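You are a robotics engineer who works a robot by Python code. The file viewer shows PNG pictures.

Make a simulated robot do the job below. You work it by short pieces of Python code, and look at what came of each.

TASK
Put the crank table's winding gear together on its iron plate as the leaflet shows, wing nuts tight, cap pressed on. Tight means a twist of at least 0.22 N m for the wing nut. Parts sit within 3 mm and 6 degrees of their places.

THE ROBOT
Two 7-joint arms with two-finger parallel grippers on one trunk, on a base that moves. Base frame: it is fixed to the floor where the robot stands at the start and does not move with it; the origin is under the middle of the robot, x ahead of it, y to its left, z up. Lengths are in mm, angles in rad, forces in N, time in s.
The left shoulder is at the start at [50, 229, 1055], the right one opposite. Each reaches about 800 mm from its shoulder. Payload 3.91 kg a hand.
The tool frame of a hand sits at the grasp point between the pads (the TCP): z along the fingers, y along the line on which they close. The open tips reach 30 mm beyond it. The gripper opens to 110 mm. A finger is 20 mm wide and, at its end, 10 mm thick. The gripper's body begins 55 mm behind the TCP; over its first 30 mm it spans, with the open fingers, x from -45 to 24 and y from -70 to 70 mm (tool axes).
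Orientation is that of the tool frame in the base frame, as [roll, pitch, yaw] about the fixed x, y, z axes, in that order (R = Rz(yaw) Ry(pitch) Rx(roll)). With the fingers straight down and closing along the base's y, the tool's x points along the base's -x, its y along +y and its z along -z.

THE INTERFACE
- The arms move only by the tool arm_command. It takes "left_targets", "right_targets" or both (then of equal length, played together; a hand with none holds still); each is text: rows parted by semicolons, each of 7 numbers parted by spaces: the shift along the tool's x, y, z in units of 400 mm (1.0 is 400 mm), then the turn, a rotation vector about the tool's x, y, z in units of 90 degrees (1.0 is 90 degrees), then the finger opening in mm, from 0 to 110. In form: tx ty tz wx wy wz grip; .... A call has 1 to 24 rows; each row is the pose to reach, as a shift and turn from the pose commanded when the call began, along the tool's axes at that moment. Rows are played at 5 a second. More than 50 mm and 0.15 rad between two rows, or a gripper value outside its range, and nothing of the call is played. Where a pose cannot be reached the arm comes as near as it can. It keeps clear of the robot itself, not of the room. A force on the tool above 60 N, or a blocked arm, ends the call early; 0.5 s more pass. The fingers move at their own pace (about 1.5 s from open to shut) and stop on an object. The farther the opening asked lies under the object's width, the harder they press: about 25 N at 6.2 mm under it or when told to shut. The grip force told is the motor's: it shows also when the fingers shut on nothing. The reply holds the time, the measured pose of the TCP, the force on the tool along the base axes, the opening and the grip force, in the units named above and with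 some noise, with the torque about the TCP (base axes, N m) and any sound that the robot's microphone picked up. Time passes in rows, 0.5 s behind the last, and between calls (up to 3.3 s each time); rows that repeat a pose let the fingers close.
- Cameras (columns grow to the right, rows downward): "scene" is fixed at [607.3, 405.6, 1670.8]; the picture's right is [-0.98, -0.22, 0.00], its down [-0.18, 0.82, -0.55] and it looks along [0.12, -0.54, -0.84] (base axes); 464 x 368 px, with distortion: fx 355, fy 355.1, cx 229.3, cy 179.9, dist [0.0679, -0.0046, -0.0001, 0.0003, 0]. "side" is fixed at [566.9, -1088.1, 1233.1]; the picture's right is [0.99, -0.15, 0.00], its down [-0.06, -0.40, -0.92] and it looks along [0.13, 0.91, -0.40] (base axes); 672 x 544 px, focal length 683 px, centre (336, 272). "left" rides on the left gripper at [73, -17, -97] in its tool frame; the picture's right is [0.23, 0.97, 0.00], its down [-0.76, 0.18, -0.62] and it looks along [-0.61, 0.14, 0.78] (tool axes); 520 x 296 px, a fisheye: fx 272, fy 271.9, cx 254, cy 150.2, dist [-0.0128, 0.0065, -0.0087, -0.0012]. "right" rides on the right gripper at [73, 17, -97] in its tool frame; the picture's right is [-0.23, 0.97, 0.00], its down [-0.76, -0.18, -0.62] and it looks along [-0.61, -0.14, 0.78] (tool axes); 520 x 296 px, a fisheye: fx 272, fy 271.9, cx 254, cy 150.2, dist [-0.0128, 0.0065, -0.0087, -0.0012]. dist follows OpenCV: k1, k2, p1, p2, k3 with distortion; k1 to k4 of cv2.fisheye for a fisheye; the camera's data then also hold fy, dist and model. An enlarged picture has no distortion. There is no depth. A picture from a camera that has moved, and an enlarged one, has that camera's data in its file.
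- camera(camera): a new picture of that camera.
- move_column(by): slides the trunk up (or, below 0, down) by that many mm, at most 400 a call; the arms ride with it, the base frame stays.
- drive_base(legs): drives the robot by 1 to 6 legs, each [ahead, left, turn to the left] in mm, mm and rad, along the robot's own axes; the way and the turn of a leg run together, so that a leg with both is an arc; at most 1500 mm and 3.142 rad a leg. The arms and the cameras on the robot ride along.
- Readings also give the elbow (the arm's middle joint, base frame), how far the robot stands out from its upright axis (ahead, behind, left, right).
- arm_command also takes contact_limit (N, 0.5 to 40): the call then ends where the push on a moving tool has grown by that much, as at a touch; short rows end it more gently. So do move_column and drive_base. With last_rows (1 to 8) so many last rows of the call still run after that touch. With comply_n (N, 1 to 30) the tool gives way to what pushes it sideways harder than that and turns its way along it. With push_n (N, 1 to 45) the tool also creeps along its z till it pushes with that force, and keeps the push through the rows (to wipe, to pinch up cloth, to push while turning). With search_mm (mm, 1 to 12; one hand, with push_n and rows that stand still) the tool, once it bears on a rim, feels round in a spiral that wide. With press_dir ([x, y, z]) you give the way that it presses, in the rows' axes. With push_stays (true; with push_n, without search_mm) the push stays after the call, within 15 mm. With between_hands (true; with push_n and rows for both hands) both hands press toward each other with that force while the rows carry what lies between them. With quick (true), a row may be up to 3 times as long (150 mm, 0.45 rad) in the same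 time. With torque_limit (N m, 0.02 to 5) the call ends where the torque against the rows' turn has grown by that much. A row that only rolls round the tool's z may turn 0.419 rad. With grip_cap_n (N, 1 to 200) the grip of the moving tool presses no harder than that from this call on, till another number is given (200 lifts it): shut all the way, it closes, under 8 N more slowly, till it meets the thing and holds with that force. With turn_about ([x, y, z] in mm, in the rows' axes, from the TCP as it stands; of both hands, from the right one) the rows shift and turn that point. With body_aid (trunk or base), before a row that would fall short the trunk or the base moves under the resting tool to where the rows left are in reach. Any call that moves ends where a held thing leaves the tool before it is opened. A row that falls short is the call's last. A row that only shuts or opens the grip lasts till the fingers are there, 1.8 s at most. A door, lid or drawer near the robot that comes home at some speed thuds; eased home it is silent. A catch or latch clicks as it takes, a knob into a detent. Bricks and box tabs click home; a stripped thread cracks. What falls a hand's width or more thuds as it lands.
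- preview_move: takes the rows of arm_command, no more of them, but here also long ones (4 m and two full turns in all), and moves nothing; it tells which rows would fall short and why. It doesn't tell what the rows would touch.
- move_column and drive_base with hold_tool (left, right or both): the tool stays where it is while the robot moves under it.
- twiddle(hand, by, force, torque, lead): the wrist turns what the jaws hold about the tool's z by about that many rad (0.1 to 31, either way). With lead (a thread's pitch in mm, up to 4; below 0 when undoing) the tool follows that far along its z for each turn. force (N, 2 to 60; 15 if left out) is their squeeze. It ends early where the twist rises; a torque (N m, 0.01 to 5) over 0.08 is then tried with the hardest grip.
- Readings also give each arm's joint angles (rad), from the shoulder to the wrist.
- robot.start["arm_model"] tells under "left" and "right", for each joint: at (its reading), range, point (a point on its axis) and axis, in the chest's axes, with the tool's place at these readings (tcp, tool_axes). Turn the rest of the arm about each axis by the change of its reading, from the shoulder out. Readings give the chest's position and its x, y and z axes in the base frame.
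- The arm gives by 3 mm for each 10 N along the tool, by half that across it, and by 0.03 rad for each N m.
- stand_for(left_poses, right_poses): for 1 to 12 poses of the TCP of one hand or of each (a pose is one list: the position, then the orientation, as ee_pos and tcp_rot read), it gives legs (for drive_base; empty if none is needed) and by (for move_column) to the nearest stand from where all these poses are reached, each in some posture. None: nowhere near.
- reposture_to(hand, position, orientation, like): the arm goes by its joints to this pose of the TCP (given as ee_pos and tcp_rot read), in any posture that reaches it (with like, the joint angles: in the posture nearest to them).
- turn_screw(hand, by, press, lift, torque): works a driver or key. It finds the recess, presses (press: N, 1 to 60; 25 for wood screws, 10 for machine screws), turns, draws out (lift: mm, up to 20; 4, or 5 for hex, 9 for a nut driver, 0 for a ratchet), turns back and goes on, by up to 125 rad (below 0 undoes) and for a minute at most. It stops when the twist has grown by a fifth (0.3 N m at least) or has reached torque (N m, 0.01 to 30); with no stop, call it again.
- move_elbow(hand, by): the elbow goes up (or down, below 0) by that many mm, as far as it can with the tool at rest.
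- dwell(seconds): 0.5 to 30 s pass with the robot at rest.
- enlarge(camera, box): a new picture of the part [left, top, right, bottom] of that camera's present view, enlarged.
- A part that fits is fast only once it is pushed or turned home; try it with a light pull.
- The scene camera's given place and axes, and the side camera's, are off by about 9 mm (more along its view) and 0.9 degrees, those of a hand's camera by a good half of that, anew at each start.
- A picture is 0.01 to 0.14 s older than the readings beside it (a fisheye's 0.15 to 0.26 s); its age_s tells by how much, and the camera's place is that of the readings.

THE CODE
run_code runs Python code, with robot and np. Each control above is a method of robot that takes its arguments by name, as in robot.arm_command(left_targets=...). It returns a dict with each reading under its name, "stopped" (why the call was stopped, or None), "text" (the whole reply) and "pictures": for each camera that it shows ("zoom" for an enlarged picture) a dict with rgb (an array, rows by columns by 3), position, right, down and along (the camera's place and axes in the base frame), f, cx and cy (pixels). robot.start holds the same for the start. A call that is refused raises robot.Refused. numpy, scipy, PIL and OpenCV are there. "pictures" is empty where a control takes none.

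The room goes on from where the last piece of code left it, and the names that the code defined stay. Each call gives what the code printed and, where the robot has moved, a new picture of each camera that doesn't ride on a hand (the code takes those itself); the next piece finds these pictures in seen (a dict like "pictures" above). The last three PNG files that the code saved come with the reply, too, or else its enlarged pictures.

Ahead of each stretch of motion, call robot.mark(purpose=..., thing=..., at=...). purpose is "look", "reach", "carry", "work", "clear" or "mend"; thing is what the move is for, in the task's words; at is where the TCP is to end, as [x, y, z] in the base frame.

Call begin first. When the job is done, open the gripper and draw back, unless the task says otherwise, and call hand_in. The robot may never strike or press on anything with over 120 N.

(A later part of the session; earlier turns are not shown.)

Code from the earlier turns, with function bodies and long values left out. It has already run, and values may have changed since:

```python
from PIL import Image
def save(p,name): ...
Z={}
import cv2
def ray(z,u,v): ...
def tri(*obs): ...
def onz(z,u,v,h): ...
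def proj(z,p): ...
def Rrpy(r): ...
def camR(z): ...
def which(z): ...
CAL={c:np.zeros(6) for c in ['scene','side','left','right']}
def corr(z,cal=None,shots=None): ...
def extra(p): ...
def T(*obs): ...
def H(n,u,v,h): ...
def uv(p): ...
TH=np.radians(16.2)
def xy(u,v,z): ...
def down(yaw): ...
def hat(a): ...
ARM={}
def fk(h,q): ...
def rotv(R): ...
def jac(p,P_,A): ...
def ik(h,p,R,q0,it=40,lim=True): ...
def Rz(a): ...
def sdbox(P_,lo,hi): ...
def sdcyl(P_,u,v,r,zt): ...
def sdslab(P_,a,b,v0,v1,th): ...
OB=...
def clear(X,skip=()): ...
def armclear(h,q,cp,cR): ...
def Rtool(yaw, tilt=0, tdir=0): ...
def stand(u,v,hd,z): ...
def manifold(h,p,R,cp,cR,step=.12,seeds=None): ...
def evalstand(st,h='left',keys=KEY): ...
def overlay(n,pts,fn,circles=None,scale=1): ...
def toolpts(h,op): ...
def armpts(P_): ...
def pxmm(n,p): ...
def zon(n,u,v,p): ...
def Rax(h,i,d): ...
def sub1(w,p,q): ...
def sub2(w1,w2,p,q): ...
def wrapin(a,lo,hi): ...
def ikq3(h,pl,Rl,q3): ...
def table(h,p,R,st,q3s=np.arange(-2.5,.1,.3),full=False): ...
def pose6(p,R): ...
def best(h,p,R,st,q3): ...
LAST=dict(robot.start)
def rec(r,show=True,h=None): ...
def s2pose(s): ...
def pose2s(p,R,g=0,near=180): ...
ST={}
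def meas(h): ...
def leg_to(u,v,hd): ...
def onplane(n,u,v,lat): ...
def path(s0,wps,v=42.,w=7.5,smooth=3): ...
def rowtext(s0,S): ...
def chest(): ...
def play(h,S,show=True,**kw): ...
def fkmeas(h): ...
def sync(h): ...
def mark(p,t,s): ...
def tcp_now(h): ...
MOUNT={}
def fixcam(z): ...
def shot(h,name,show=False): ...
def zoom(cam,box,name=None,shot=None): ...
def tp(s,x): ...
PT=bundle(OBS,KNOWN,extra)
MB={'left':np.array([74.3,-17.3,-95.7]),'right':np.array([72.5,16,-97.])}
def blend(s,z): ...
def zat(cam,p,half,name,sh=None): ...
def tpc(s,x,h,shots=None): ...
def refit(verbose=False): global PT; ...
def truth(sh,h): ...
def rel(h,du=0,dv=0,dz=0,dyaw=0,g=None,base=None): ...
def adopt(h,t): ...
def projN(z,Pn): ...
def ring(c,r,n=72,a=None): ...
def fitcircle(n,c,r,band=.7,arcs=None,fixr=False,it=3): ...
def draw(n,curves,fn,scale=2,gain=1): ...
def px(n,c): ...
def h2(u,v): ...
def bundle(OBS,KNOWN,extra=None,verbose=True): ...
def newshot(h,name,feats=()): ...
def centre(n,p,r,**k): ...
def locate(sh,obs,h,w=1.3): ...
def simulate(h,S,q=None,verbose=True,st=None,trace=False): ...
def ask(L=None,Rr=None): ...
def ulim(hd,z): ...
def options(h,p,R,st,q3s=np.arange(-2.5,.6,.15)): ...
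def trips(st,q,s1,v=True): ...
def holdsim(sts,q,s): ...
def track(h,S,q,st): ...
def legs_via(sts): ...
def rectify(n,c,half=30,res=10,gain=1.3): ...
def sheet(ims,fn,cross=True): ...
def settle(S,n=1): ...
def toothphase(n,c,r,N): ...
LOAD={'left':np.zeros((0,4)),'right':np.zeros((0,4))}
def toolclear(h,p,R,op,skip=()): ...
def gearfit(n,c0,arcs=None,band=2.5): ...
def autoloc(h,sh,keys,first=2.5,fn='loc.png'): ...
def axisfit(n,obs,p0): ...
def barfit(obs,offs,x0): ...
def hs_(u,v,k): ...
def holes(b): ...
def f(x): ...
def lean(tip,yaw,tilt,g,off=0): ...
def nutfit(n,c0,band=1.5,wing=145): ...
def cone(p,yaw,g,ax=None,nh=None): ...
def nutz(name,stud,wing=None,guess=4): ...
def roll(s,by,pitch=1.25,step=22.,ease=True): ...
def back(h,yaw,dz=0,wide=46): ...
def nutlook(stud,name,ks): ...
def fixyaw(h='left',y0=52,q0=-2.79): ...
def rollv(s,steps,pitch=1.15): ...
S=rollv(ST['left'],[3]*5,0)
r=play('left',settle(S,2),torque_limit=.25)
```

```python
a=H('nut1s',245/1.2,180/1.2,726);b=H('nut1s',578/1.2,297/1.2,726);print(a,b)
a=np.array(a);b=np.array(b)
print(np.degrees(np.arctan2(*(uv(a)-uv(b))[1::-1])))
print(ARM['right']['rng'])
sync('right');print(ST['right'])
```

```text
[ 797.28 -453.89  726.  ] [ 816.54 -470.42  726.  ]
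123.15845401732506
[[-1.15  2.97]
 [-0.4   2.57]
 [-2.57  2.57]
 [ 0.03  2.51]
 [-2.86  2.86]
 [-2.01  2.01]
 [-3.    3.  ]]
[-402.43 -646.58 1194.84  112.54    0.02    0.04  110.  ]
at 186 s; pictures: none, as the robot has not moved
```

```python
def ride(h,st):
    q=np.array(LAST[h+'_joint angles']);cp,cR=stand(*st);pp,RR=fk(h,q)[:2];return pose2s(cp+cR@pp,cR@RR,ST[h][6],ST[h][3]+st[2]+67.5)
def seq(st,yn=303,ys=440,yc=373,yp=360,ycap=300,verbose=False):
    s0=ride('right',st);q=np.array(LAST['right_joint angles']);out=[]
    W=lambda u,v,z,y,g=30:[u,v,z,y,0,0,g]
    segs=[('nut1',[W(80,-701,820,yn),W(80,-701,741,yn)]),('studL',[W(80,-701,800,yn),W(70,-600,900,yn),W(70,-330,900,ys),W(89,-149,860,ys),W(89,-149,791,ys)]),
      ('roll',[W(89,-149,791,ys-320)]),('crank',[W(89,-149,870,ys-300),W(70,-330,900,(ys-300+yc)/2),W(100,-650,900,yc),W(145,-759,860,yc),W(145,-759,741,yc)]),
      ('shaft',[W(145,-759,820,yc),W(100,-650,920,yc),W(70,-330,920,yp),W(89,-245,807,yp)]),('cap',[W(89,-245,880,yp),W(70,-330,900,yp),W(120,-700,920,ycap),W(232,-807,900,ycap),W(232,-807,741,ycap)]),
      ('shaft',[W(232,-807,900,ycap),W(120,-700,920,ycap),W(70,-330,900,ycap),W(89,-245,818,ycap)])]
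    for n,w in segs:
        S=path(s0,w,w=12);Q,c,bad,m=track('right',S,q,st);q=Q[-1];s0=S[-1];print('  ',n,'clear',round(c),'bad',bad,'margin',m,'q',q)
for st in [(-180,-330,0,1261),(-185,-330,0,1220),(-215,-300,-15,1240),(-215,-380,15,1240)]:
    print(st,ulim(-abs(st[2]),st[3]),ride('right',st),ride('left',st));seq(st)
```

```text
(-180, -330, 0, 1261) -165.75 [ 187.38 -639.09 1192.38  180.09   -0.06    0.03  110.  ] [ 49.17 -47.89 787.6  106.83  -0.36  -0.18   0.  ]
   nut1 clear 181 bad 11 margin [0.02 1.07 0.02 0.02 0.02 0.04 0.02] q [ 2.56  0.99 -2.55  2.49 -2.84  0.2  -2.98]
   studL clear 44 bad 25 margin [0.33 0.02 0.02 0.02 0.02 1.02 0.02] q [ 1.55 -0.38 -2.55  0.82 -2.84 -0.99 -2.98]
   roll clear 51 bad 29 margin [1.09 0.02 0.02 0.86 0.02 1.1  0.02] q [ 1.88 -0.38 -2.55  1.35 -2.84 -0.32  1.87]
   crank clear 86 bad 30 margin [0.17 0.02 0.02 0.02 0.02 0.02 0.02] q [ 1.6   0.77 -2.55  1.05 -2.84 -1.15 -2.98]
   shaft clear 100 bad 19 margin [0.43 0.02 0.02 0.05 0.02 0.15 0.02] q [ 1.99 -0.38 -2.55  1.66 -2.84 -0.14 -2.51]
   cap clear 165 bad 23 margin [0.02 0.02 0.02 0.02 0.02 0.02 0.02] q [ 2.2   1.3  -2.55  1.32 -2.84 -1.09 -2.81]
   shaft clear 216 bad 22 margin [0.02 0.02 0.02 0.19 0.02 0.66 0.02] q [-1.13  2.55  0.89  2.19 -2.17  0.92 -2.75]
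(-185, -330, 0, 1220) -184.125 [ 182.38 -639.09 1151.38  180.09   -0.06    0.03  110.  ] [ 44.17 -47.89 746.6  106.83  -0.36  -0.18   0.  ]
   nut1 clear 154 bad 11 margin [0.89 0.95 0.02 0.21 0.85 0.03 0.02] q [ 1.79  1.27 -2.55  2.04 -1.69  0.59 -2.98]
   studL clear 57 bad 25 margin [0.54 0.02 0.02 0.02 0.02 1.14 0.02] q [ 1.74 -0.38 -2.55  1.03 -2.84 -0.87 -2.98]
   roll clear 62 bad 29 margin [0.94 0.02 0.02 1.05 0.02 1.2  0.02] q [ 2.02 -0.38 -2.55  1.44 -2.84 -0.34  1.87]
   crank clear 109 bad 30 margin [0.02 0.02 0.02 0.02 0.02 0.02 0.02] q [ 1.78  0.85 -2.55  1.1  -2.84 -1.37 -2.98]
   shaft clear 125 bad 19 margin [0.36 0.02 0.02 0.02 0.02 0.02 0.02] q [ 2.12 -0.38 -2.55  1.73 -2.84 -0.17 -2.49]
   cap clear 163 bad 23 margin [0.02 0.02 0.02 0.02 0.02 0.44 0.02] q [ 2.22  1.3  -2.55  1.27 -2.84 -1.03 -2.82]
   shaft clear 200 bad 22 margin [0.02 0.02 0.02 0.13 0.02 0.51 0.02] q [-1.13  2.55  0.95  2.18 -2.02  0.92 -2.86]
(-215, -300, -15, 1240) -222.22289204685762 [  59.86 -693.64 1171.38  165.09   -0.05    0.04  110.  ] [ 79.38 -86.82 766.6   91.83  -0.39  -0.08   0.  ]
   nut1 clear 191 bad 12 margin [0.81 0.79 0.02 0.35 0.02 0.03 0.02] q [ 2.    0.4  -2.55  2.   -2.84 -0.02 -2.98]
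   studL clear 5 bad 25 margin [0.66 0.02 0.02 0.17 0.02 0.59 0.02] q [ 1.34 -0.38 -2.55  0.38 -2.84 -1.42 -2.98]
   roll clear 19 bad 29 margin [1.03 0.02 0.02 0.49 0.02 0.72 0.02] q [ 1.94 -0.38 -2.55  1.33 -2.84 -0.35  1.69]
   crank clear 71 bad 30 margin [0.59 0.02 0.02 0.02 0.02 0.32 0.02] q [ 1.07  0.19 -2.55  0.05 -2.84 -1.65 -2.98]
   shaft clear -32 bad 19 margin [1.78 0.02 0.02 0.02 0.02 0.02 0.02] q [ 0.94 -0.38 -2.55  0.05 -2.84 -1.3  -2.82]
   cap clear -31 bad 23 margin [1.71 0.02 0.02 0.02 0.02 0.02 0.04] q [ 1.12  0.29 -2.55  0.06 -2.84 -1.08 -2.68]
   shaft clear -31 bad 22 margin [1.71 0.02 0.02 0.02 0.02 0.02 0.33] q [ 0.96 -0.38 -2.55  0.05 -2.84 -1.34 -1.77]
(-215, -380, 15, 1240) -222.22289204685762 [ 219.86 -583.47 1171.38  195.09   -0.07    0.01  110.  ] [-66.65 -48.19 766.6  121.83  -0.3   -0.27   0.  ]
   nut1 clear 139 bad 8 margin [0.02 0.18 1.36 0.14 0.02 0.04 0.02] q [-1.13  2.16 -0.    2.03 -2.84  0.38 -2.98]
   studL clear 124 bad 23 margin [0.02 0.02 1.88 0.02 0.02 1.26 0.02] q [-1.13  2.55  0.68  1.56 -2.84 -0.68 -2.98]
   roll clear 126 bad 29 margin [0.02 0.02 1.64 0.54 0.02 1.18 0.02] q [-1.13  2.55  0.93  1.95 -1.97  0.83  0.42]
   crank clear 132 bad 30 margin [0.02 0.02 1.54 0.09 0.02 1.09 0.02] q [-1.13  2.2  -0.07  1.62 -2.84 -0.29 -2.98]
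   shaft clear 132 bad 19 margin [0.02 0.02 2.05 0.09 0.02 1.62 0.02] q [-1.13  2.55  0.51  2.04 -2.4   0.39 -2.98]
   cap clear 111 bad 20 margin [0.02 0.02 2.04 0.09 0.02 1.63 0.02] q [-1.13  2.32 -0.14  1.45 -2.84 -0.21 -2.94]
   shaft clear 114 bad 18 margin [0.02 0.02 1.67 0.09 0.02 1.1  0.02] q [-1.13  2.55  0.87  2.04 -1.96  0.83 -2.82]
at 186 s; pictures: none, as the robot has not moved
```

```python
for st in [(-180,-330,0,1261),(-190,-330,0,1220),(-225,-300,-15,1240),(-225,-400,15,1240),(-205,-330,0,1170)]:
    print(st,ulim(-abs(st[2]),st[3]));seq(st,123,220,193,180,180)
```

```text
(-180, -330, 0, 1261) -165.75
   nut1 clear 94 bad 0 margin [1.54 1.06 0.97 0.24 0.6  0.04 0.78] q [ 0.59  1.22 -1.6   1.78 -2.26  0.77 -1.28]
   studL clear 102 bad 0 margin [1.75 0.06 0.78 0.13 0.59 0.42 0.75] q [ 0.83 -0.34 -1.79  1.09 -2.22  1.33 -2.25]
   roll clear 144 bad 1 margin [1.57 0.04 0.78 1.05 0.02 0.45 0.02] q [ 0.42 -0.36 -1.25  1.09 -2.84  1.56  2.98]
   crank clear 61 bad 0 margin [1.47 0.05 0.3  0.19 0.02 0.2  0.04] q [ 1.19  1.09 -2.27  1.5  -1.79  0.54 -2.77]
   shaft clear 71 bad 0 margin [1.41 0.33 0.3  0.15 0.77 0.64 0.23] q [ 1.08 -0.07 -1.99  1.54 -2.08  1.22 -1.33]
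   cap clear 75 bad 3 margin [1.35 0.34 0.38 0.19 0.76 0.65 0.02] q [ 0.98  0.97 -1.85  1.04 -1.48  0.75 -2.98]
   shaft clear 83 bad 2 margin [1.67 0.39 0.72 0.19 0.67 0.51 0.02] q [ 0.96 -0.01 -1.83  1.57 -2.2   1.37 -1.41]
(-190, -330, 0, 1220) -184.125
   nut1 clear 94 bad 0 margin [1.54 1.05 0.99 0.24 0.66 0.04 0.78] q [ 0.65  1.3  -1.57  1.89 -2.2   0.85 -1.31]
   studL clear 102 bad 0 margin [1.82 0.08 0.81 0.07 0.67 0.36 0.79] q [ 0.93 -0.32 -1.76  1.19 -2.16  1.4  -2.21]
   roll clear 114 bad 1 margin [1.6  0.04 0.82 1.16 0.02 0.33 0.02] q [ 0.44 -0.36 -1.21  1.19 -2.84  1.68  2.98]
   crank clear 61 bad 0 margin [1.61 0.04 0.6  0.14 0.03 0.09 0.04] q [ 1.08  1.22 -1.96  1.61 -1.85  0.74 -2.83]
   shaft clear 71 bad 0 margin [1.61 0.39 0.61 0.1  0.76 0.47 0.17] q [ 1.07 -0.01 -1.84  1.63 -2.1   1.37 -1.38]
   cap clear 75 bad 2 margin [1.56 0.39 0.71 0.14 0.78 0.48 0.02] q [ 1.07  1.04 -1.84  1.16 -1.53  0.83 -2.98]
   shaft clear 83 bad 1 margin [1.56 0.39 0.73 0.14 0.78 0.51 0.02] q [ 1.09 -0.01 -1.83  1.65 -2.08  1.39 -1.36]
(-225, -300, -15, 1240) -222.22289204685762
   nut1 clear 94 bad 0 margin [1.54 1.3  1.15 0.41 0.78 0.04 0.77] q [ 0.74  0.9  -1.41  1.51 -2.09  1.05 -1.71]
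   studL clear 102 bad 4 margin [1.87 0.02 0.87 0.42 0.46 0.42 0.39] q [ 0.72 -0.38 -1.61  0.93 -2.4   1.43 -2.62]
   roll clear 140 bad 29 margin [1.82 0.02 0.98 0.89 0.38 0.55 0.06] q [ 0.68 -0.38 -1.55  0.93 -2.46  1.45  2.94]
   crank clear 61 bad 9 margin [1.37 0.02 0.44 0.49 0.42 0.39 0.02] q [ 1.16  0.73 -1.98  1.11 -1.57  0.82 -2.98]
   shaft clear 71 bad 3 margin [1.36 0.16 0.48 0.46 0.97 0.73 0.02] q [ 1.18 -0.24 -2.02  1.37 -1.9   1.17 -1.64]
   cap clear 73 bad 7 margin [1.36 0.17 0.52 0.26 0.98 0.73 0.02] q [ 1.03  0.37 -1.53  0.3  -1.57  1.02 -2.98]
   shaft clear 82 bad 6 margin [1.59 0.22 0.71 0.3  0.82 0.57 0.02] q [ 1.06 -0.18 -1.85  1.4  -2.05  1.33 -1.7 ]
(-225, -400, 15, 1240) -222.22289204685762
   nut1 clear 95 bad 0 margin [1.54 0.97 0.88 0.16 0.47 0.04 0.78] q [ 0.59  1.33 -1.68  1.94 -2.39  0.75 -0.88]
   studL clear 102 bad 0 margin [1.76 0.08 0.86 0.06 0.49 0.44 0.76] q [ 0.97 -0.32 -1.71  0.9  -2.07  1.29 -2.24]
   roll clear 145 bad 7 margin [1.72 0.02 0.86 0.87 0.02 0.47 0.02] q [ 0.57 -0.38 -1.01  0.9  -2.84  1.54  2.98]
   crank clear 61 bad 1 margin [1.73 0.02 0.62 0.12 0.02 0.17 0.02] q [ 0.93  1.34 -1.95  1.7  -2.01  0.62 -2.48]
   shaft clear 71 bad 0 margin [1.79 0.44 0.62 0.08 0.74 0.45 0.49] q [ 1.01  0.04 -1.73  1.45 -2.12  1.35 -1.36]
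   cap clear 75 bad 0 margin [1.76 0.44 0.7  0.13 0.75 0.48 0.24] q [ 0.96  1.23 -1.86  1.32 -1.57  0.68 -2.76]
   shaft clear 83 bad 0 margin [1.73 0.44 0.71 0.13 0.77 0.51 0.26] q [ 1.04  0.04 -1.74  1.48 -2.09  1.36 -1.34]
(-205, -330, 0, 1170) -202.875
   nut1 clear 94 bad 0 margin [1.54 1.03 1.04 0.25 0.76 0.04 0.78] q [ 0.73  1.38 -1.52  2.   -2.11  0.96 -1.36]
   studL clear 102 bad 0 margin [1.78 0.1  0.86 0.04 0.77 0.29 0.81] q [ 1.04 -0.31 -1.7   1.28 -2.06  1.47 -2.19]
   roll clear 84 bad 10 margin [1.65 0.02 0.87 1.23 0.03 0.19 0.02] q [ 0.5  -0.38 -1.15  1.28 -2.83  1.81  2.98]
   crank clear 61 bad 3 margin [1.67 0.02 0.88 0.11 0.06 0.02 0.05] q [ 0.99  1.31 -1.68  1.7  -1.85  0.93 -2.88]
   shaft clear 71 bad 0 margin [1.71 0.41 0.86 0.09 0.8  0.32 0.12] q [ 1.09  0.01 -1.7   1.7  -2.06  1.51 -1.41]
   cap clear 75 bad 0 margin [1.7  0.41 0.88 0.13 0.82 0.34 0.02] q [ 1.02  1.11 -1.57  1.25 -1.65  1.02 -2.98]
   shaft clear 83 bad 0 margin [1.69 0.41 0.88 0.13 0.82 0.35 0.03] q [ 1.11  0.01 -1.68  1.72 -2.05  1.53 -1.4 ]
at 186 s; pictures: none, as the robot has not moved
```

```python
for st in [(-190,-260,0,1220),(-230,-300,15,1220),(-252,-330,28,1220),(-260,-340,40,1220),(-256,-290,28,1200)]:
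    print(st,ulim(-abs(st[2]),st[3]));seq(st,123,235+st[2]*.6,193,180,150)
```

```text
(-190, -260, 0, 1220) -184.125
   nut1 clear 94 bad 0 margin [1.54 0.95 0.95 0.3  0.85 0.04 0.77] q [ 0.69  1.39 -1.61  1.76 -2.01  0.73 -1.58]
   studL clear 102 bad 0 margin [1.85 0.32 0.83 0.07 0.65 0.38 0.57] q [ 0.92 -0.08 -1.74  1.5  -2.21  1.44 -2.43]
   roll clear 95 bad 0 margin [1.53 0.26 0.84 1.02 0.02 0.24 0.3 ] q [ 0.38 -0.14 -1.17  1.5  -2.84  1.77  2.7 ]
   crank clear 61 bad 6 margin [1.55 0.26 0.5  0.11 0.04 0.03 0.02] q [ 1.16  1.26 -2.07  1.43 -1.59  0.67 -2.98]
   shaft clear 71 bad 4 margin [1.33 0.56 0.39 0.08 0.8  0.67 0.02] q [ 1.22  0.16 -1.99  1.84 -2.06  1.24 -1.3 ]
   cap clear 75 bad 0 margin [1.31 0.56 0.48 0.12 0.82 0.66 0.16] q [ 1.15  1.   -2.05  0.88 -1.15  0.79 -2.85]
   shaft clear 83 bad 0 margin [1.24 0.55 0.41 0.12 0.83 0.72 0.18] q [ 1.26  0.15 -2.01  1.86 -2.03  1.23 -0.76]
(-230, -300, 15, 1220) -229.5880764723118
   nut1 clear 94 bad 0 margin [1.54 0.76 0.72 0.21 0.76 0.04 0.78] q [ 0.74  1.53 -1.85  1.84 -2.11  0.54 -1.27]
   studL clear 102 bad 1 margin [1.84 0.46 0.73 0.02 0.73 0.46 0.51] q [ 1.    0.06 -1.7   1.46 -2.13  1.37 -2.49]
   roll clear 89 bad 0 margin [1.56 0.32 0.87 1.05 0.02 0.25 0.4 ] q [ 0.41 -0.09 -0.98  1.46 -2.84  1.76  2.6 ]
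   crank clear 61 bad 4 margin [1.58 0.32 0.93 0.07 0.04 0.03 0.02] q [ 0.65  1.48 -1.64  1.53 -1.64  0.59 -2.98]
   shaft clear 71 bad 2 margin [1.82 0.72 0.93 0.03 0.57 0.3  0.02] q [ 0.82  0.38 -1.5   1.83 -2.29  1.54 -1.44]
   cap clear 75 bad 0 margin [1.77 0.68 1.07 0.07 0.58 0.3  0.32] q [ 0.62  1.29 -1.39  1.06 -1.39  0.8  -2.68]
   shaft clear 83 bad 0 margin [1.78 0.68 1.13 0.07 0.55 0.28 0.34] q [ 0.79  0.37 -1.44  1.85 -2.31  1.6  -0.94]
(-252, -330, 28, 1220) -257.633776361074
   nut1 clear 95 bad 0 margin [1.53 0.58 0.32 0.12 0.54 0.04 0.78] q [ 0.95  1.65 -2.24  1.88 -2.32  0.38 -0.92]
   studL clear 102 bad 7 margin [1.77 0.59 0.35 0.02 0.58 0.56 0.49] q [ 1.08  0.22 -1.73  1.51 -2.05  1.29 -2.51]
   roll clear 78 bad 0 margin [1.55 0.41 0.84 1.   0.02 0.23 0.49] q [ 0.4   0.01 -0.82  1.51 -2.84  1.77  2.52]
   crank clear 61 bad 4 margin [1.43 0.42 1.05 0.02 0.04 0.02 0.02] q [ 0.27  1.62 -1.52  1.6  -1.51  0.33 -2.94]
   shaft clear 71 bad 4 margin [1.43 0.47 1.05 0.02 0.45 0.17 0.06] q [ 0.6   0.49 -1.19  1.87 -2.41  1.64 -1.47]
   cap clear 75 bad 3 margin [1.31 0.39 1.24 0.02 0.47 0.17 0.28] q [ 0.27  1.48 -1.33  1.16 -1.09  0.59 -2.72]
   shaft clear 83 bad 3 margin [1.15 0.38 1.24 0.02 0.33 0.07 0.29] q [ 0.44  0.41 -0.99  1.9  -2.53  1.78 -1.07]
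(-260, -340, 40, 1220) -272.82411444891255
   nut1 clear 93 bad 3 margin [1.53 0.36 0.02 0.02 0.02 0.03 0.78] q [ 1.04  1.75 -2.55  1.88 -2.84  0.22 -0.31]
   studL clear 102 bad 11 margin [1.49 0.44 0.11 0.02 0.07 0.29 0.3 ] q [ 0.72  0.43 -1.26  1.66 -2.33  1.53 -2.71]
   roll clear 62 bad 0 margin [1.45 0.54 1.32 0.86 0.02 0.2  0.34] q [ 0.3   0.14 -0.66  1.66 -2.84  1.81  2.45]
   crank clear 61 bad 9 margin [1.07 0.37 1.01 0.02 0.04 0.02 0.59] q [-0.06  1.66 -1.54  1.59 -2.7  -0.08 -1.54]
   shaft clear 71 bad 7 margin [0.71 0.29 1.01 0.02 0.17 0.09 1.45] q [ 0.29  0.57 -0.84  1.99 -2.54  1.73 -1.51]
   cap clear 85 bad 8 margin [0.02 0.28 1.12 0.02 0.02 0.07 1.5 ] q [-1.13  1.67 -0.35  1.2  -2.84 -0.41 -0.41]
   shaft clear 86 bad 7 margin [0.02 0.27 1.14 0.02 0.02 0.28 1.8 ] q [ 0.47  0.67 -1.03  2.02 -2.4   1.65 -0.85]
(-256, -290, 28, 1200) -264.255883307516
   nut1 clear 94 bad 0 margin [1.53 0.48 0.28 0.14 0.86 0.04 0.78] q [ 1.04  1.78 -2.28  1.84 -2.01  0.37 -1.34]
   studL clear 102 bad 9 margin [1.82 0.44 0.32 0.02 0.76 0.49 0.5 ] q [ 1.04  0.37 -1.66  1.7  -2.1   1.38 -2.5 ]
   roll clear 58 bad 0 margin [1.48 0.49 0.92 0.81 0.02 0.14 0.52] q [ 0.33  0.09 -0.75  1.7  -2.84  1.87  2.48]
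   crank clear 58 bad 13 margin [1.41 0.41 0.02 0.02 0.04 0.02 0.02] q [ 1.56  1.81 -2.55  1.53 -1.51  0.57 -2.98]
   shaft clear 70 bad 10 margin [1.39 0.37 0.05 0.02 0.72 0.53 0.02] q [ 1.06  0.68 -1.71  2.02 -2.14  1.35 -1.22]
   cap clear 75 bad 5 margin [1.77 0.36 0.32 0.02 0.74 0.52 0.02] q [ 1.04  1.49 -2.21  1.05 -0.75  0.61 -2.98]
   shaft clear 83 bad 4 margin [1.7  0.35 0.36 0.02 0.75 0.58 0.05] q [ 1.11  0.68 -1.73  2.04 -2.11  1.35 -0.67]
at 186 s; pictures: none, as the robot has not moved
```

```python
def seq(st,yn=123,ys=230,yc=183,yp=170,ycap=140,verbose=False):
    s0=ride('right',st);q=np.array(LAST['right_joint angles']);out=[]
    W=lambda u,v,z,y,g=30:[u,v,z,y,0,0,g]
    segs=[('nut1',[W(110,-670,900,yn),W(80,-701,800,yn),W(80,-701,741,yn)]),('studL',[W(80,-701,800,yn),W(75,-600,850,yn),W(70,-330,860,ys),W(89,-149,850,ys),W(89,-149,791,ys)]),
      ('roll',[W(89,-149,791,ys-320)]),('crank',[W(89,-149,850,ys-300),W(70,-330,860,(ys-300+yc)/2),W(80,-650,850,yc),W(145,-759,830,yc),W(145,-759,741,yc)]),
      ('shaft',[W(145,-759,800,yc),W(90,-650,860,yc),W(70,-330,860,yp),W(89,-245,807,yp)]),('cap',[W(89,-245,860,yp),W(70,-330,860,yp),W(90,-700,860,ycap),W(232,-807,860,ycap),W(232,-807,741,ycap)]),
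      ('shaft',[W(232,-807,860,ycap),W(90,-700,860,ycap),W(70,-330,860,ycap),W(89,-245,818,ycap)])]
    for n,w in segs:
        S=path(s0,w,w=12);Q,c,bad,m=track('right',S,q,st);q=Q[-1];s0=S[-1];print('  ',n,'clear',round(c),'bad',bad,'margin',m,'q',q)
for st in [(-185,-270,0,1250),(-200,-285,7,1250),(-215,-300,13,1250),(-205,-270,7,1235)]:
    print(st,ulim(-abs(st[2]),st[3]));seq(st)
```

```text
(-185, -270, 0, 1250) -171.5
   nut1 clear 94 bad 0 margin [1.54 1.   0.95 0.3  0.79 0.04 0.78] q [ 0.63  1.31 -1.62  1.69 -2.07  0.68 -1.52]
   studL clear 102 bad 0 margin [1.8  0.28 0.8  0.24 0.54 0.49 0.63] q [ 0.87 -0.12 -1.77  1.39 -2.25  1.38 -2.37]
   roll clear 119 bad 0 margin [1.53 0.24 0.81 1.13 0.02 0.34 0.2 ] q [ 0.38 -0.16 -1.21  1.39 -2.84  1.67  2.8 ]
   crank clear 61 bad 0 margin [1.55 0.24 0.39 0.24 0.04 0.19 0.05] q [ 1.15  1.17 -2.18  1.37 -1.55  0.57 -2.95]
   shaft clear 71 bad 0 margin [1.56 0.55 0.38 0.24 0.63 0.68 0.06] q [ 1.06  0.15 -1.93  1.75 -2.17  1.28 -1.19]
   cap clear 75 bad 0 margin [1.59 0.56 0.49 0.24 0.62 0.64 0.33] q [ 1.02  0.95 -1.94  0.82 -1.19  0.77 -2.68]
   shaft clear 83 bad 0 margin [1.54 0.56 0.42 0.24 0.62 0.68 0.36] q [ 1.08  0.15 -1.92  1.78 -2.15  1.3  -0.65]
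(-200, -285, 7, 1250) -194.3939103211917
   nut1 clear 94 bad 0 margin [1.54 0.89 0.84 0.25 0.74 0.04 0.78] q [ 0.64  1.39 -1.72  1.74 -2.12  0.58 -1.36]
   studL clear 102 bad 0 margin [1.8  0.34 0.8  0.21 0.53 0.53 0.7 ] q [ 0.91 -0.06 -1.76  1.39 -2.21  1.35 -2.31]
   roll clear 114 bad 0 margin [1.54 0.27 0.81 1.13 0.02 0.34 0.17] q [ 0.39 -0.13 -1.13  1.39 -2.84  1.67  2.84]
   crank clear 61 bad 0 margin [1.56 0.28 0.48 0.21 0.04 0.19 0.13] q [ 1.04  1.29 -2.09  1.43 -1.61  0.53 -2.88]
   shaft clear 71 bad 0 margin [1.74 0.64 0.48 0.21 0.58 0.64 0.14] q [ 1.01  0.24 -1.84  1.76 -2.2   1.32 -1.17]
   cap clear 75 bad 0 margin [1.74 0.65 0.62 0.21 0.58 0.6  0.4 ] q [ 0.94  1.09 -1.87  0.92 -1.22  0.72 -2.61]
   shaft clear 83 bad 0 margin [1.7  0.64 0.56 0.21 0.58 0.63 0.42] q [ 1.03  0.24 -1.83  1.78 -2.19  1.34 -0.63]
(-215, -300, 13, 1250) -211.98368239113407
   nut1 clear 94 bad 0 margin [1.54 0.8  0.74 0.22 0.68 0.04 0.78] q [ 0.66  1.44 -1.83  1.76 -2.18  0.51 -1.21]
   studL clear 102 bad 0 margin [1.83 0.39 0.75 0.19 0.52 0.57 0.74] q [ 0.96 -0.01 -1.77  1.38 -2.16  1.31 -2.26]
   roll clear 111 bad 0 margin [1.55 0.3  0.81 1.13 0.02 0.34 0.14] q [ 0.4  -0.1  -1.05  1.38 -2.84  1.67  2.86]
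   crank clear 61 bad 0 margin [1.57 0.31 0.59 0.19 0.04 0.19 0.18] q [ 0.9   1.38 -1.98  1.47 -1.63  0.49 -2.82]
   shaft clear 71 bad 0 margin [1.92 0.71 0.59 0.19 0.56 0.6  0.2 ] q [ 0.95  0.31 -1.75  1.76 -2.23  1.36 -1.17]
   cap clear 75 bad 0 margin [1.93 0.72 0.74 0.19 0.55 0.55 0.44] q [ 0.83  1.2  -1.77  0.99 -1.22  0.69 -2.56]
   shaft clear 83 bad 0 margin [1.89 0.72 0.7  0.19 0.56 0.59 0.47] q [ 0.96  0.32 -1.73  1.79 -2.22  1.38 -0.64]
(-205, -270, 7, 1235) -201.34173338268096
   nut1 clear 94 bad 0 margin [1.54 0.85 0.84 0.27 0.83 0.04 0.78] q [ 0.68  1.44 -1.73  1.74 -2.04  0.59 -1.46]
   studL clear 102 bad 0 margin [1.84 0.4  0.83 0.18 0.58 0.5  0.71] q [ 0.94 -0.   -1.74  1.48 -2.2   1.38 -2.3 ]
   roll clear 101 bad 0 margin [1.53 0.31 0.84 1.04 0.02 0.28 0.18] q [ 0.38 -0.09 -1.1   1.48 -2.84  1.73  2.82]
   crank clear 61 bad 0 margin [1.55 0.31 0.64 0.18 0.04 0.14 0.04] q [ 0.95  1.35 -1.92  1.42 -1.59  0.6  -2.96]
   shaft clear 71 bad 0 margin [1.87 0.71 0.65 0.18 0.62 0.56 0.05] q [ 0.97  0.31 -1.75  1.82 -2.23  1.4  -1.22]
   cap clear 75 bad 0 margin [1.86 0.72 0.78 0.18 0.61 0.52 0.36] q [ 0.89  1.12 -1.72  0.9  -1.28  0.8  -2.64]
   shaft clear 83 bad 0 margin [1.82 0.72 0.75 0.18 0.61 0.55 0.39] q [ 0.98  0.32 -1.73  1.85 -2.22  1.42 -0.69]
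at 186 s; pictures: none, as the robot has not moved
```

```python
def arcpts(a,b,n=20):
    t=np.radians(b[2]-a[2]);d=Rz(-np.radians(a[2]))[:2,:2]@(np.array(b[:2])-a[:2])
    Vf=lambda t:np.array([[np.sin(t),-(1-np.cos(t))],[1-np.cos(t),np.sin(t)]])/t if abs(t)>1e-4 else np.eye(2)
    L=np.linalg.solve(Vf(t),d);return np.array([np.r_[np.array(a[:2])+Rz(np.radians(a[2]))[:2,:2]@(Vf(t*f)@L*f),a[2]+np.degrees(t*f)] for f in np.linspace(0,1,n)])
x,y,a=LAST['robot x, y, heading'];cur=np.r_[uv([x,y,0])[:2],np.degrees(a-TH)];print(cur,LAST['chest position'])
end=np.array([-200,-290,7.])
for mid in [(-280,-235,-42),(-285,-250,-38),(-280,-225,-48),(-290,-240,-40)]:
    P_=np.vstack([arcpts(cur,np.array(mid,float)),arcpts(np.array(mid,float),end)])
    print(mid,np.round([ulim(-abs(p[2]),1262)-p[0] for p in P_[::2]]))
s=rel('left',g=28)
S=np.vstack([s,path(s,[(rel('left',dz=32,base=s),18),[92,-265,885,52,0,0,28],[92,-200,935,72,0,0,28]])])
simulate('left',S);Sclear=S
```

```text
[-257.1  -192.1   -67.37] [339.6, -64.5, 1263.9]
(-280, -235, -42) [-2. -1.  0.  2.  4.  6.  9. 11. 15. 18. 20. 20. 20. 22. 25. 29. 34. 41. 48. 25.]
(-285, -250, -38) [-2. -0.  2.  4.  7. 10. 14. 18. 22. 27. 29. 28. 28. 30. 32. 35. 39. 44. 50. 24.]
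(-280, -225, -48) [-2. -1.  1.  2.  4.  5.  7. 10. 12. 14. 16. 15. 15. 17. 20. 24. 30. 37. 45. 27.]
(-290, -240, -40) [-2.  0.  3.  5.  8. 12. 16. 20. 24. 29. 32. 31. 30. 31. 33. 36. 40. 44. 50. 25.]
rows 10 arm (134, 'yellow', 0) tool (48, 'yellow', 0) unreached [6, 7, 8, 9] 
  q end [ 1.37  1.86 -2.27  2.49 -2.37  1.14 -2.9 ] 
  min [ 1.14  1.08 -2.31  2.09 -2.48  0.87 -2.98] max [ 1.38  1.86 -2.26  2.49 -2.37  1.14 -2.87]
at 186 s; pictures: none, as the robot has not moved
```

```python
S=np.vstack([s,path(s,[(rel('left',dz=32,base=s),18),[98,-270,862,52,0,0,28],[110,-215,875,70,0,0,28]])])
simulate('left',S)
mark('clear','wing nut',S[-1]);r=play('left',S)
if not r['stopped']:
    L=legs_via([(-288,-243,-40),(-200,-290,7)]);print(L)
    robot.mark(purpose='reach',thing='wing nut',at=[round(float(x),1) for x in xy(80,-701,741)])
    r=rec(robot.drive_base(legs=L));x,y,a=LAST['robot x, y, heading'];print(uv([x,y,0]),np.degrees(a-TH))
    ST['left'][3]+=74;ST['right'][3]+=74;sync('left');sync('right');print(ST)
    shot('right','R2',True)
```

```text
rows 9 arm (134, 'yellow', 0) tool (48, 'yellow', 0) unreached [] 
  q end [ 1.29  1.6  -2.33  2.43 -2.48  0.96 -2.75] 
  min [ 1.14  1.08 -2.33  2.09 -2.48  0.87 -2.98] max [ 1.31  1.6  -2.26  2.43 -2.42  0.98 -2.75]
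stopped: None clock 188.3
left [ 108.35 -215.59  875.4    70.26   -0.03   -0.17   28.  ] F [ 0.93 -0.38  0.  ] M [0.03 0.02 0.  ] grip 0.1 q [ 1.18  1.59 -2.22  2.43 -2.48  0.97 -2.74] elbow [ 261.91  -30.06 1249.1 ] chest z 1263.9
[[22.999856754120458, -55.54749504404383, 0.4799798233545843], [100.51956380333384, -20.645166661141978, 0.8203047484373349]]
stopped: None clock 192.5
left [-76.42  59.9  873.8  144.69   0.12  -0.13  28.  ] F [0.15 0.16 0.1 ] M [0.02 0.01 0.02] grip 0.2 q [ 1.18  1.59 -2.22  2.43 -2.48  0.97 -2.74] elbow [-211.59  260.27 1249.  ] chest z 1263.6
right [ 202.55 -547.66 1193.5   187.1     0.07   -0.08  110.1 ] F [ 0.64 -0.29  0.3 ] M [-0.01  0.    0.03] grip 0.0 q [ 1.45  1.19 -1.    2.06 -1.39  1.99 -2.24] elbow [  44.93 -770.11 1257.8 ] chest z 1263.6
[-199.09 -287.05    0.  ] 7.348565379876833
{'left': array([-76.22,  60.57, 874.47, 144.7 ,   0.12,  -0.1 ,  28.  ]), 'right': array([ 202.7 , -547.17, 1194.24,  187.13,    0.  ,   -0.03,  110.  ])}
cam-derived minus reading [-0.65  0.61  0.17]
at 193 s; pictures: scene, side, R2.png
```

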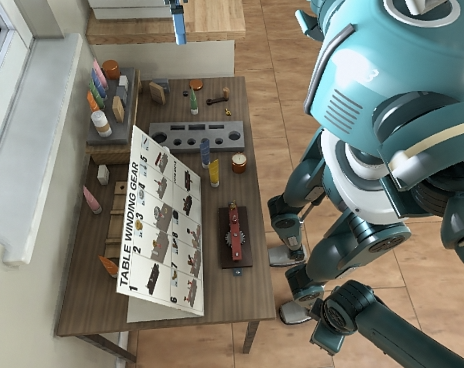

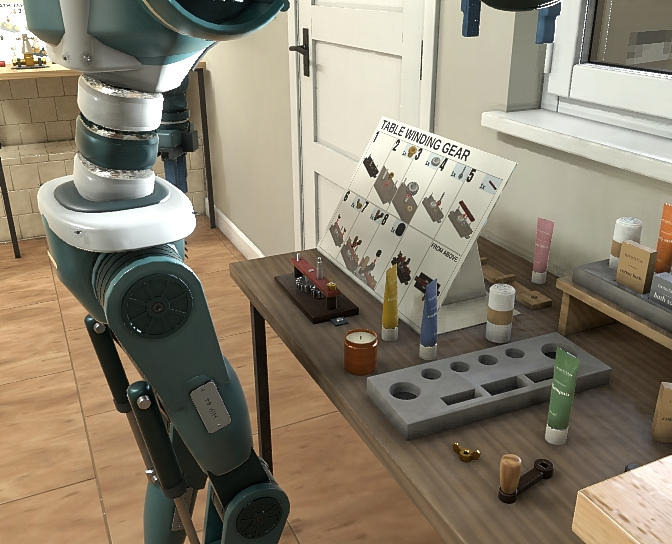

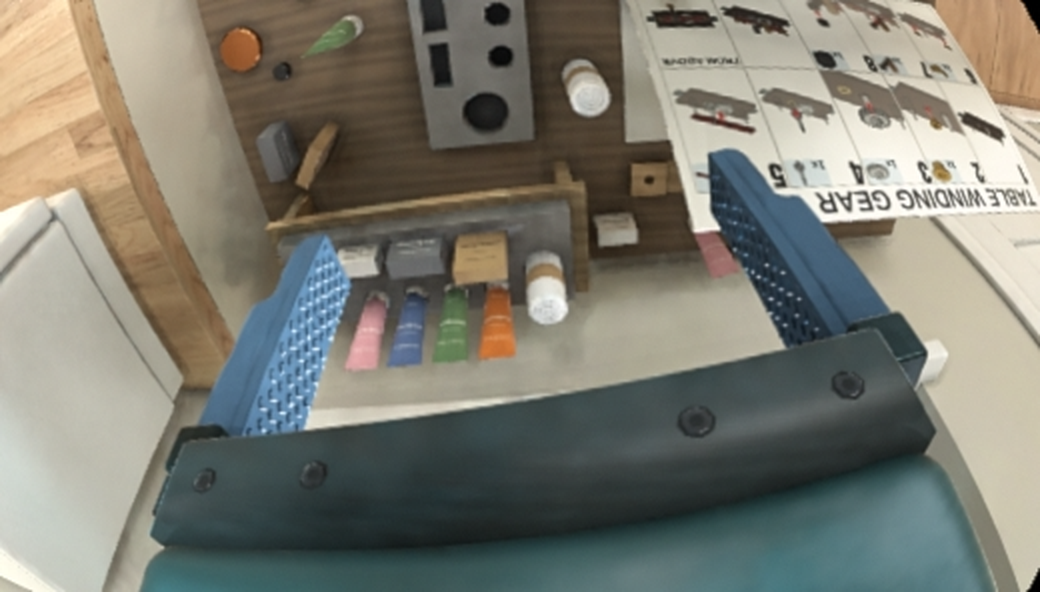

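```python
S=settle(path(ST['right'],[[95,-690,860,126,0,0,36],([80,-701,772,123,0,0,32],30)],v=46))
simulate('right',S)
p=robot.preview_move(right_targets=rowtext(ST['right'],S));print(p['text'])
```

```text
rows 15 arm (117, 'green', 13) tool (31, 'tray', 13) unreached [] 
  q end [ 0.65  1.44 -1.7   1.79 -2.11  0.62 -1.37] 
  min [ 0.65  1.22 -1.7   1.79 -2.11  0.62 -2.23] max [ 1.43  1.67 -1.01  2.26 -1.4   1.96 -1.37]
every row is in reach
at 193 s; pictures: scene, side
```

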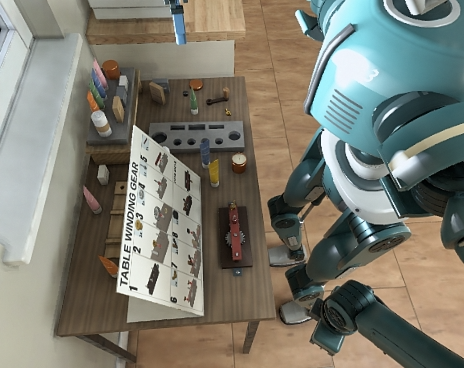

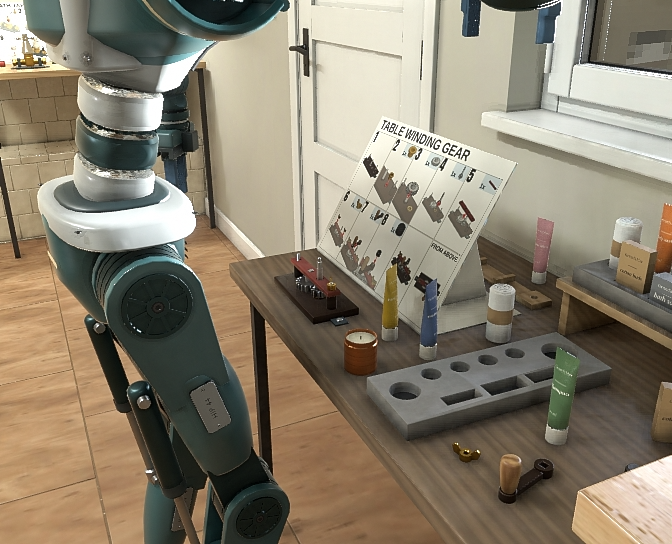

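```python
mark('reach','wing nut',[80,-701,741]);r=play('right',S)
shot('right','Rn',True)
zat('side',PT['nut1']+[0,0,12],36,'Rn_s')
zat('right',PT['nut1']+[0,0,10],55,'Rn_z','Rn')
draw('Rn_z',[ring(PT['nut1'],4.15,48),ring(PT['nut1'],7.5,48)],'a.png',scale=1.6,gain=1.3)
draw('Rn_s',[ring(PT['nut1'],4.15,48)],'b.png',scale=1.4,gain=1.3)
```

```text
stopped: None clock 196.1
right [  80.58 -701.54  773.2   123.14   -0.03    0.11   32.1 ] F [-0.52  0.36  0.2 ] M [-0.02  0.02  0.01] grip 0.1 q [ 0.66  1.43 -1.72  1.78 -2.11  0.61 -1.37] elbow [ -46.46 -805.11 1215.3 ] chest z 1265.3
cam-derived minus reading [ 1.84  0.91 -0.01]
at 196 s; pictures: scene, side, Rn.png, a.png, b.png
```

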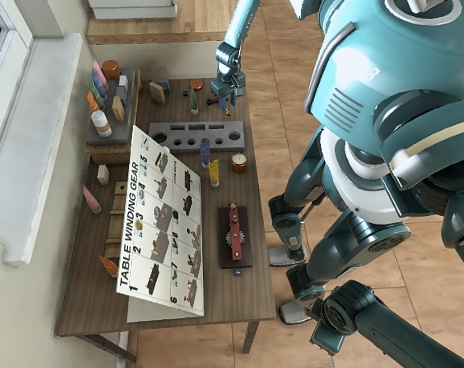

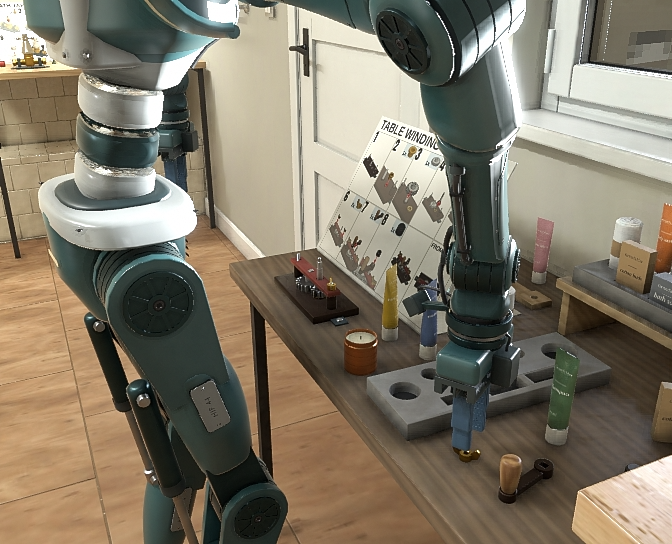

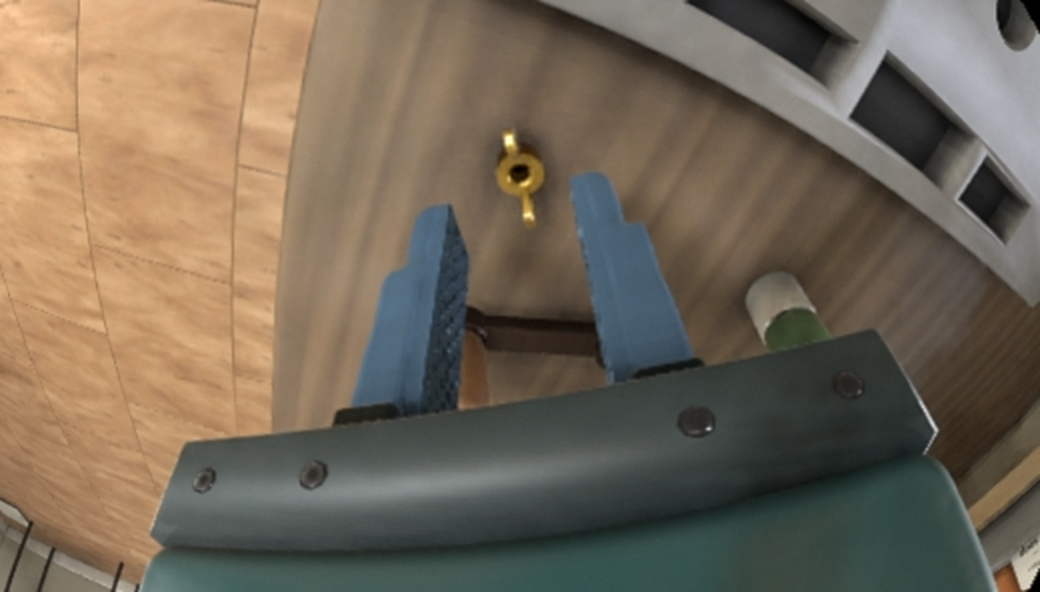

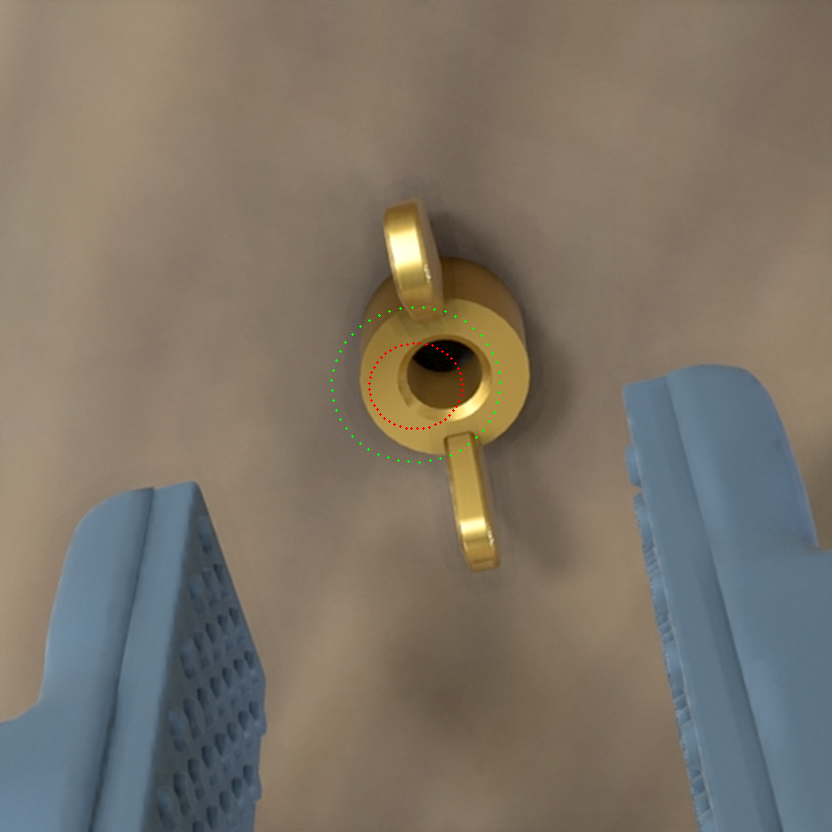

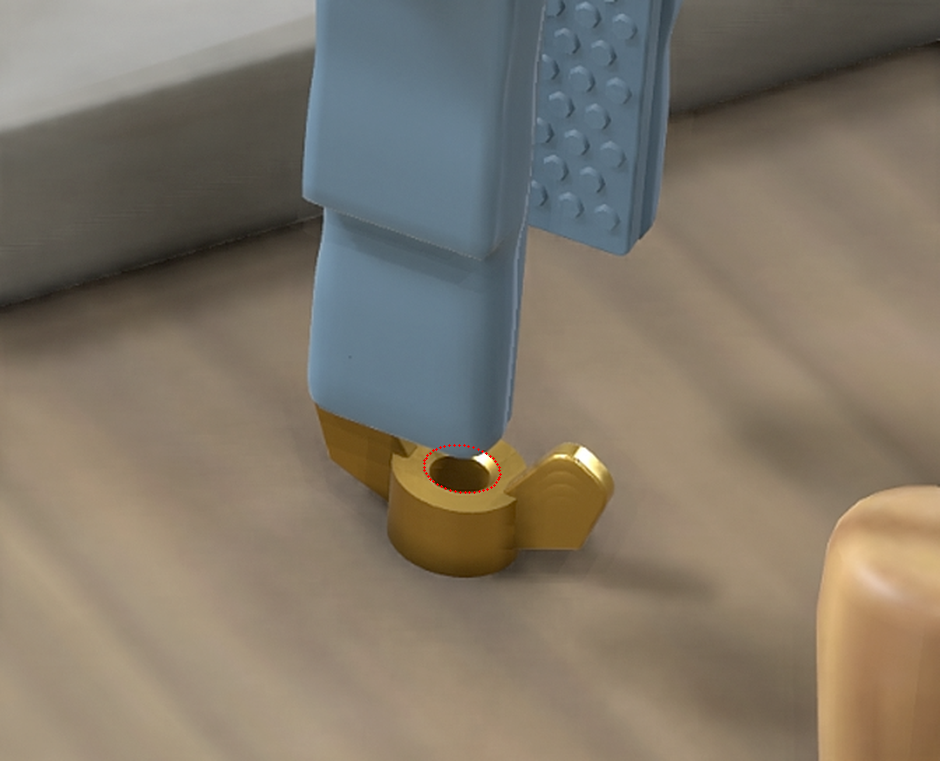

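```python
shot('left','Lc')
Ls=[(163,405),(331,446),(741,493),(847,493)];Rs=[(203,480),(314,474),(697,421),(848,384)]
ims=[]
for h,sh,pts in(('left','Lc',Ls),('right','Rn',Rs)):
    row=[]
    for i,(u,v) in enumerate(pts):
        z=zoom(h,[u/2-18,v/2-18,u/2+18,v/2+18],f'scr{h}{i}',sh);row.append(cv2.resize(np.asarray(z['rgb']).astype('uint8'),(260,260),interpolation=cv2.INTER_AREA));print(z['rgb'].shape)
    ims.append(np.hstack(row))
a=np.vstack(ims);Image.fromarray((255*(a/255.)**(1/1.5)).astype('uint8')).save('a.png')
def tips(sh,op): return np.array([tp(sh,[x,y,30]) for x in(-10,10) for y in(-op/2,op/2)])
draw('Rn_z',[tips('Rn',32.1)],'b.png',scale=1.6,gain=1.3)
zat('left',tp('Lc',[0,0,30]),55,'Lc_z','Lc');draw('Lc_z',[tips('Lc',28)],'c.png',scale=1.6,gain=1.3)
print(MOUNT,MB)
```

```text
cam-derived minus reading [ 1.6  -0.46  1.52]
(520, 520, 3)
(520, 520, 3)
(520, 520, 3)
(520, 520, 3)
(520, 520, 3)
(520, 520, 3)
(520, 520, 3)
(520, 520, 3)
{'left': (array([ 73., -17., -97.]), array([[ 0.23, -0.76, -0.61],
       [ 0.97,  0.18,  0.14],
       [ 0.  , -0.62,  0.78]])), 'right': (array([ 73.,  17., -97.]), array([[-0.23, -0.76, -0.61],
       [ 0.97, -0.18, -0.14],
       [ 0.  , -0.62,  0.78]]))} {'left': array([ 74.3, -17.3, -95.7]), 'right': array([ 72.5,  16. , -97. ])}
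at 196 s; pictures: a.png, b.png, c.png
```

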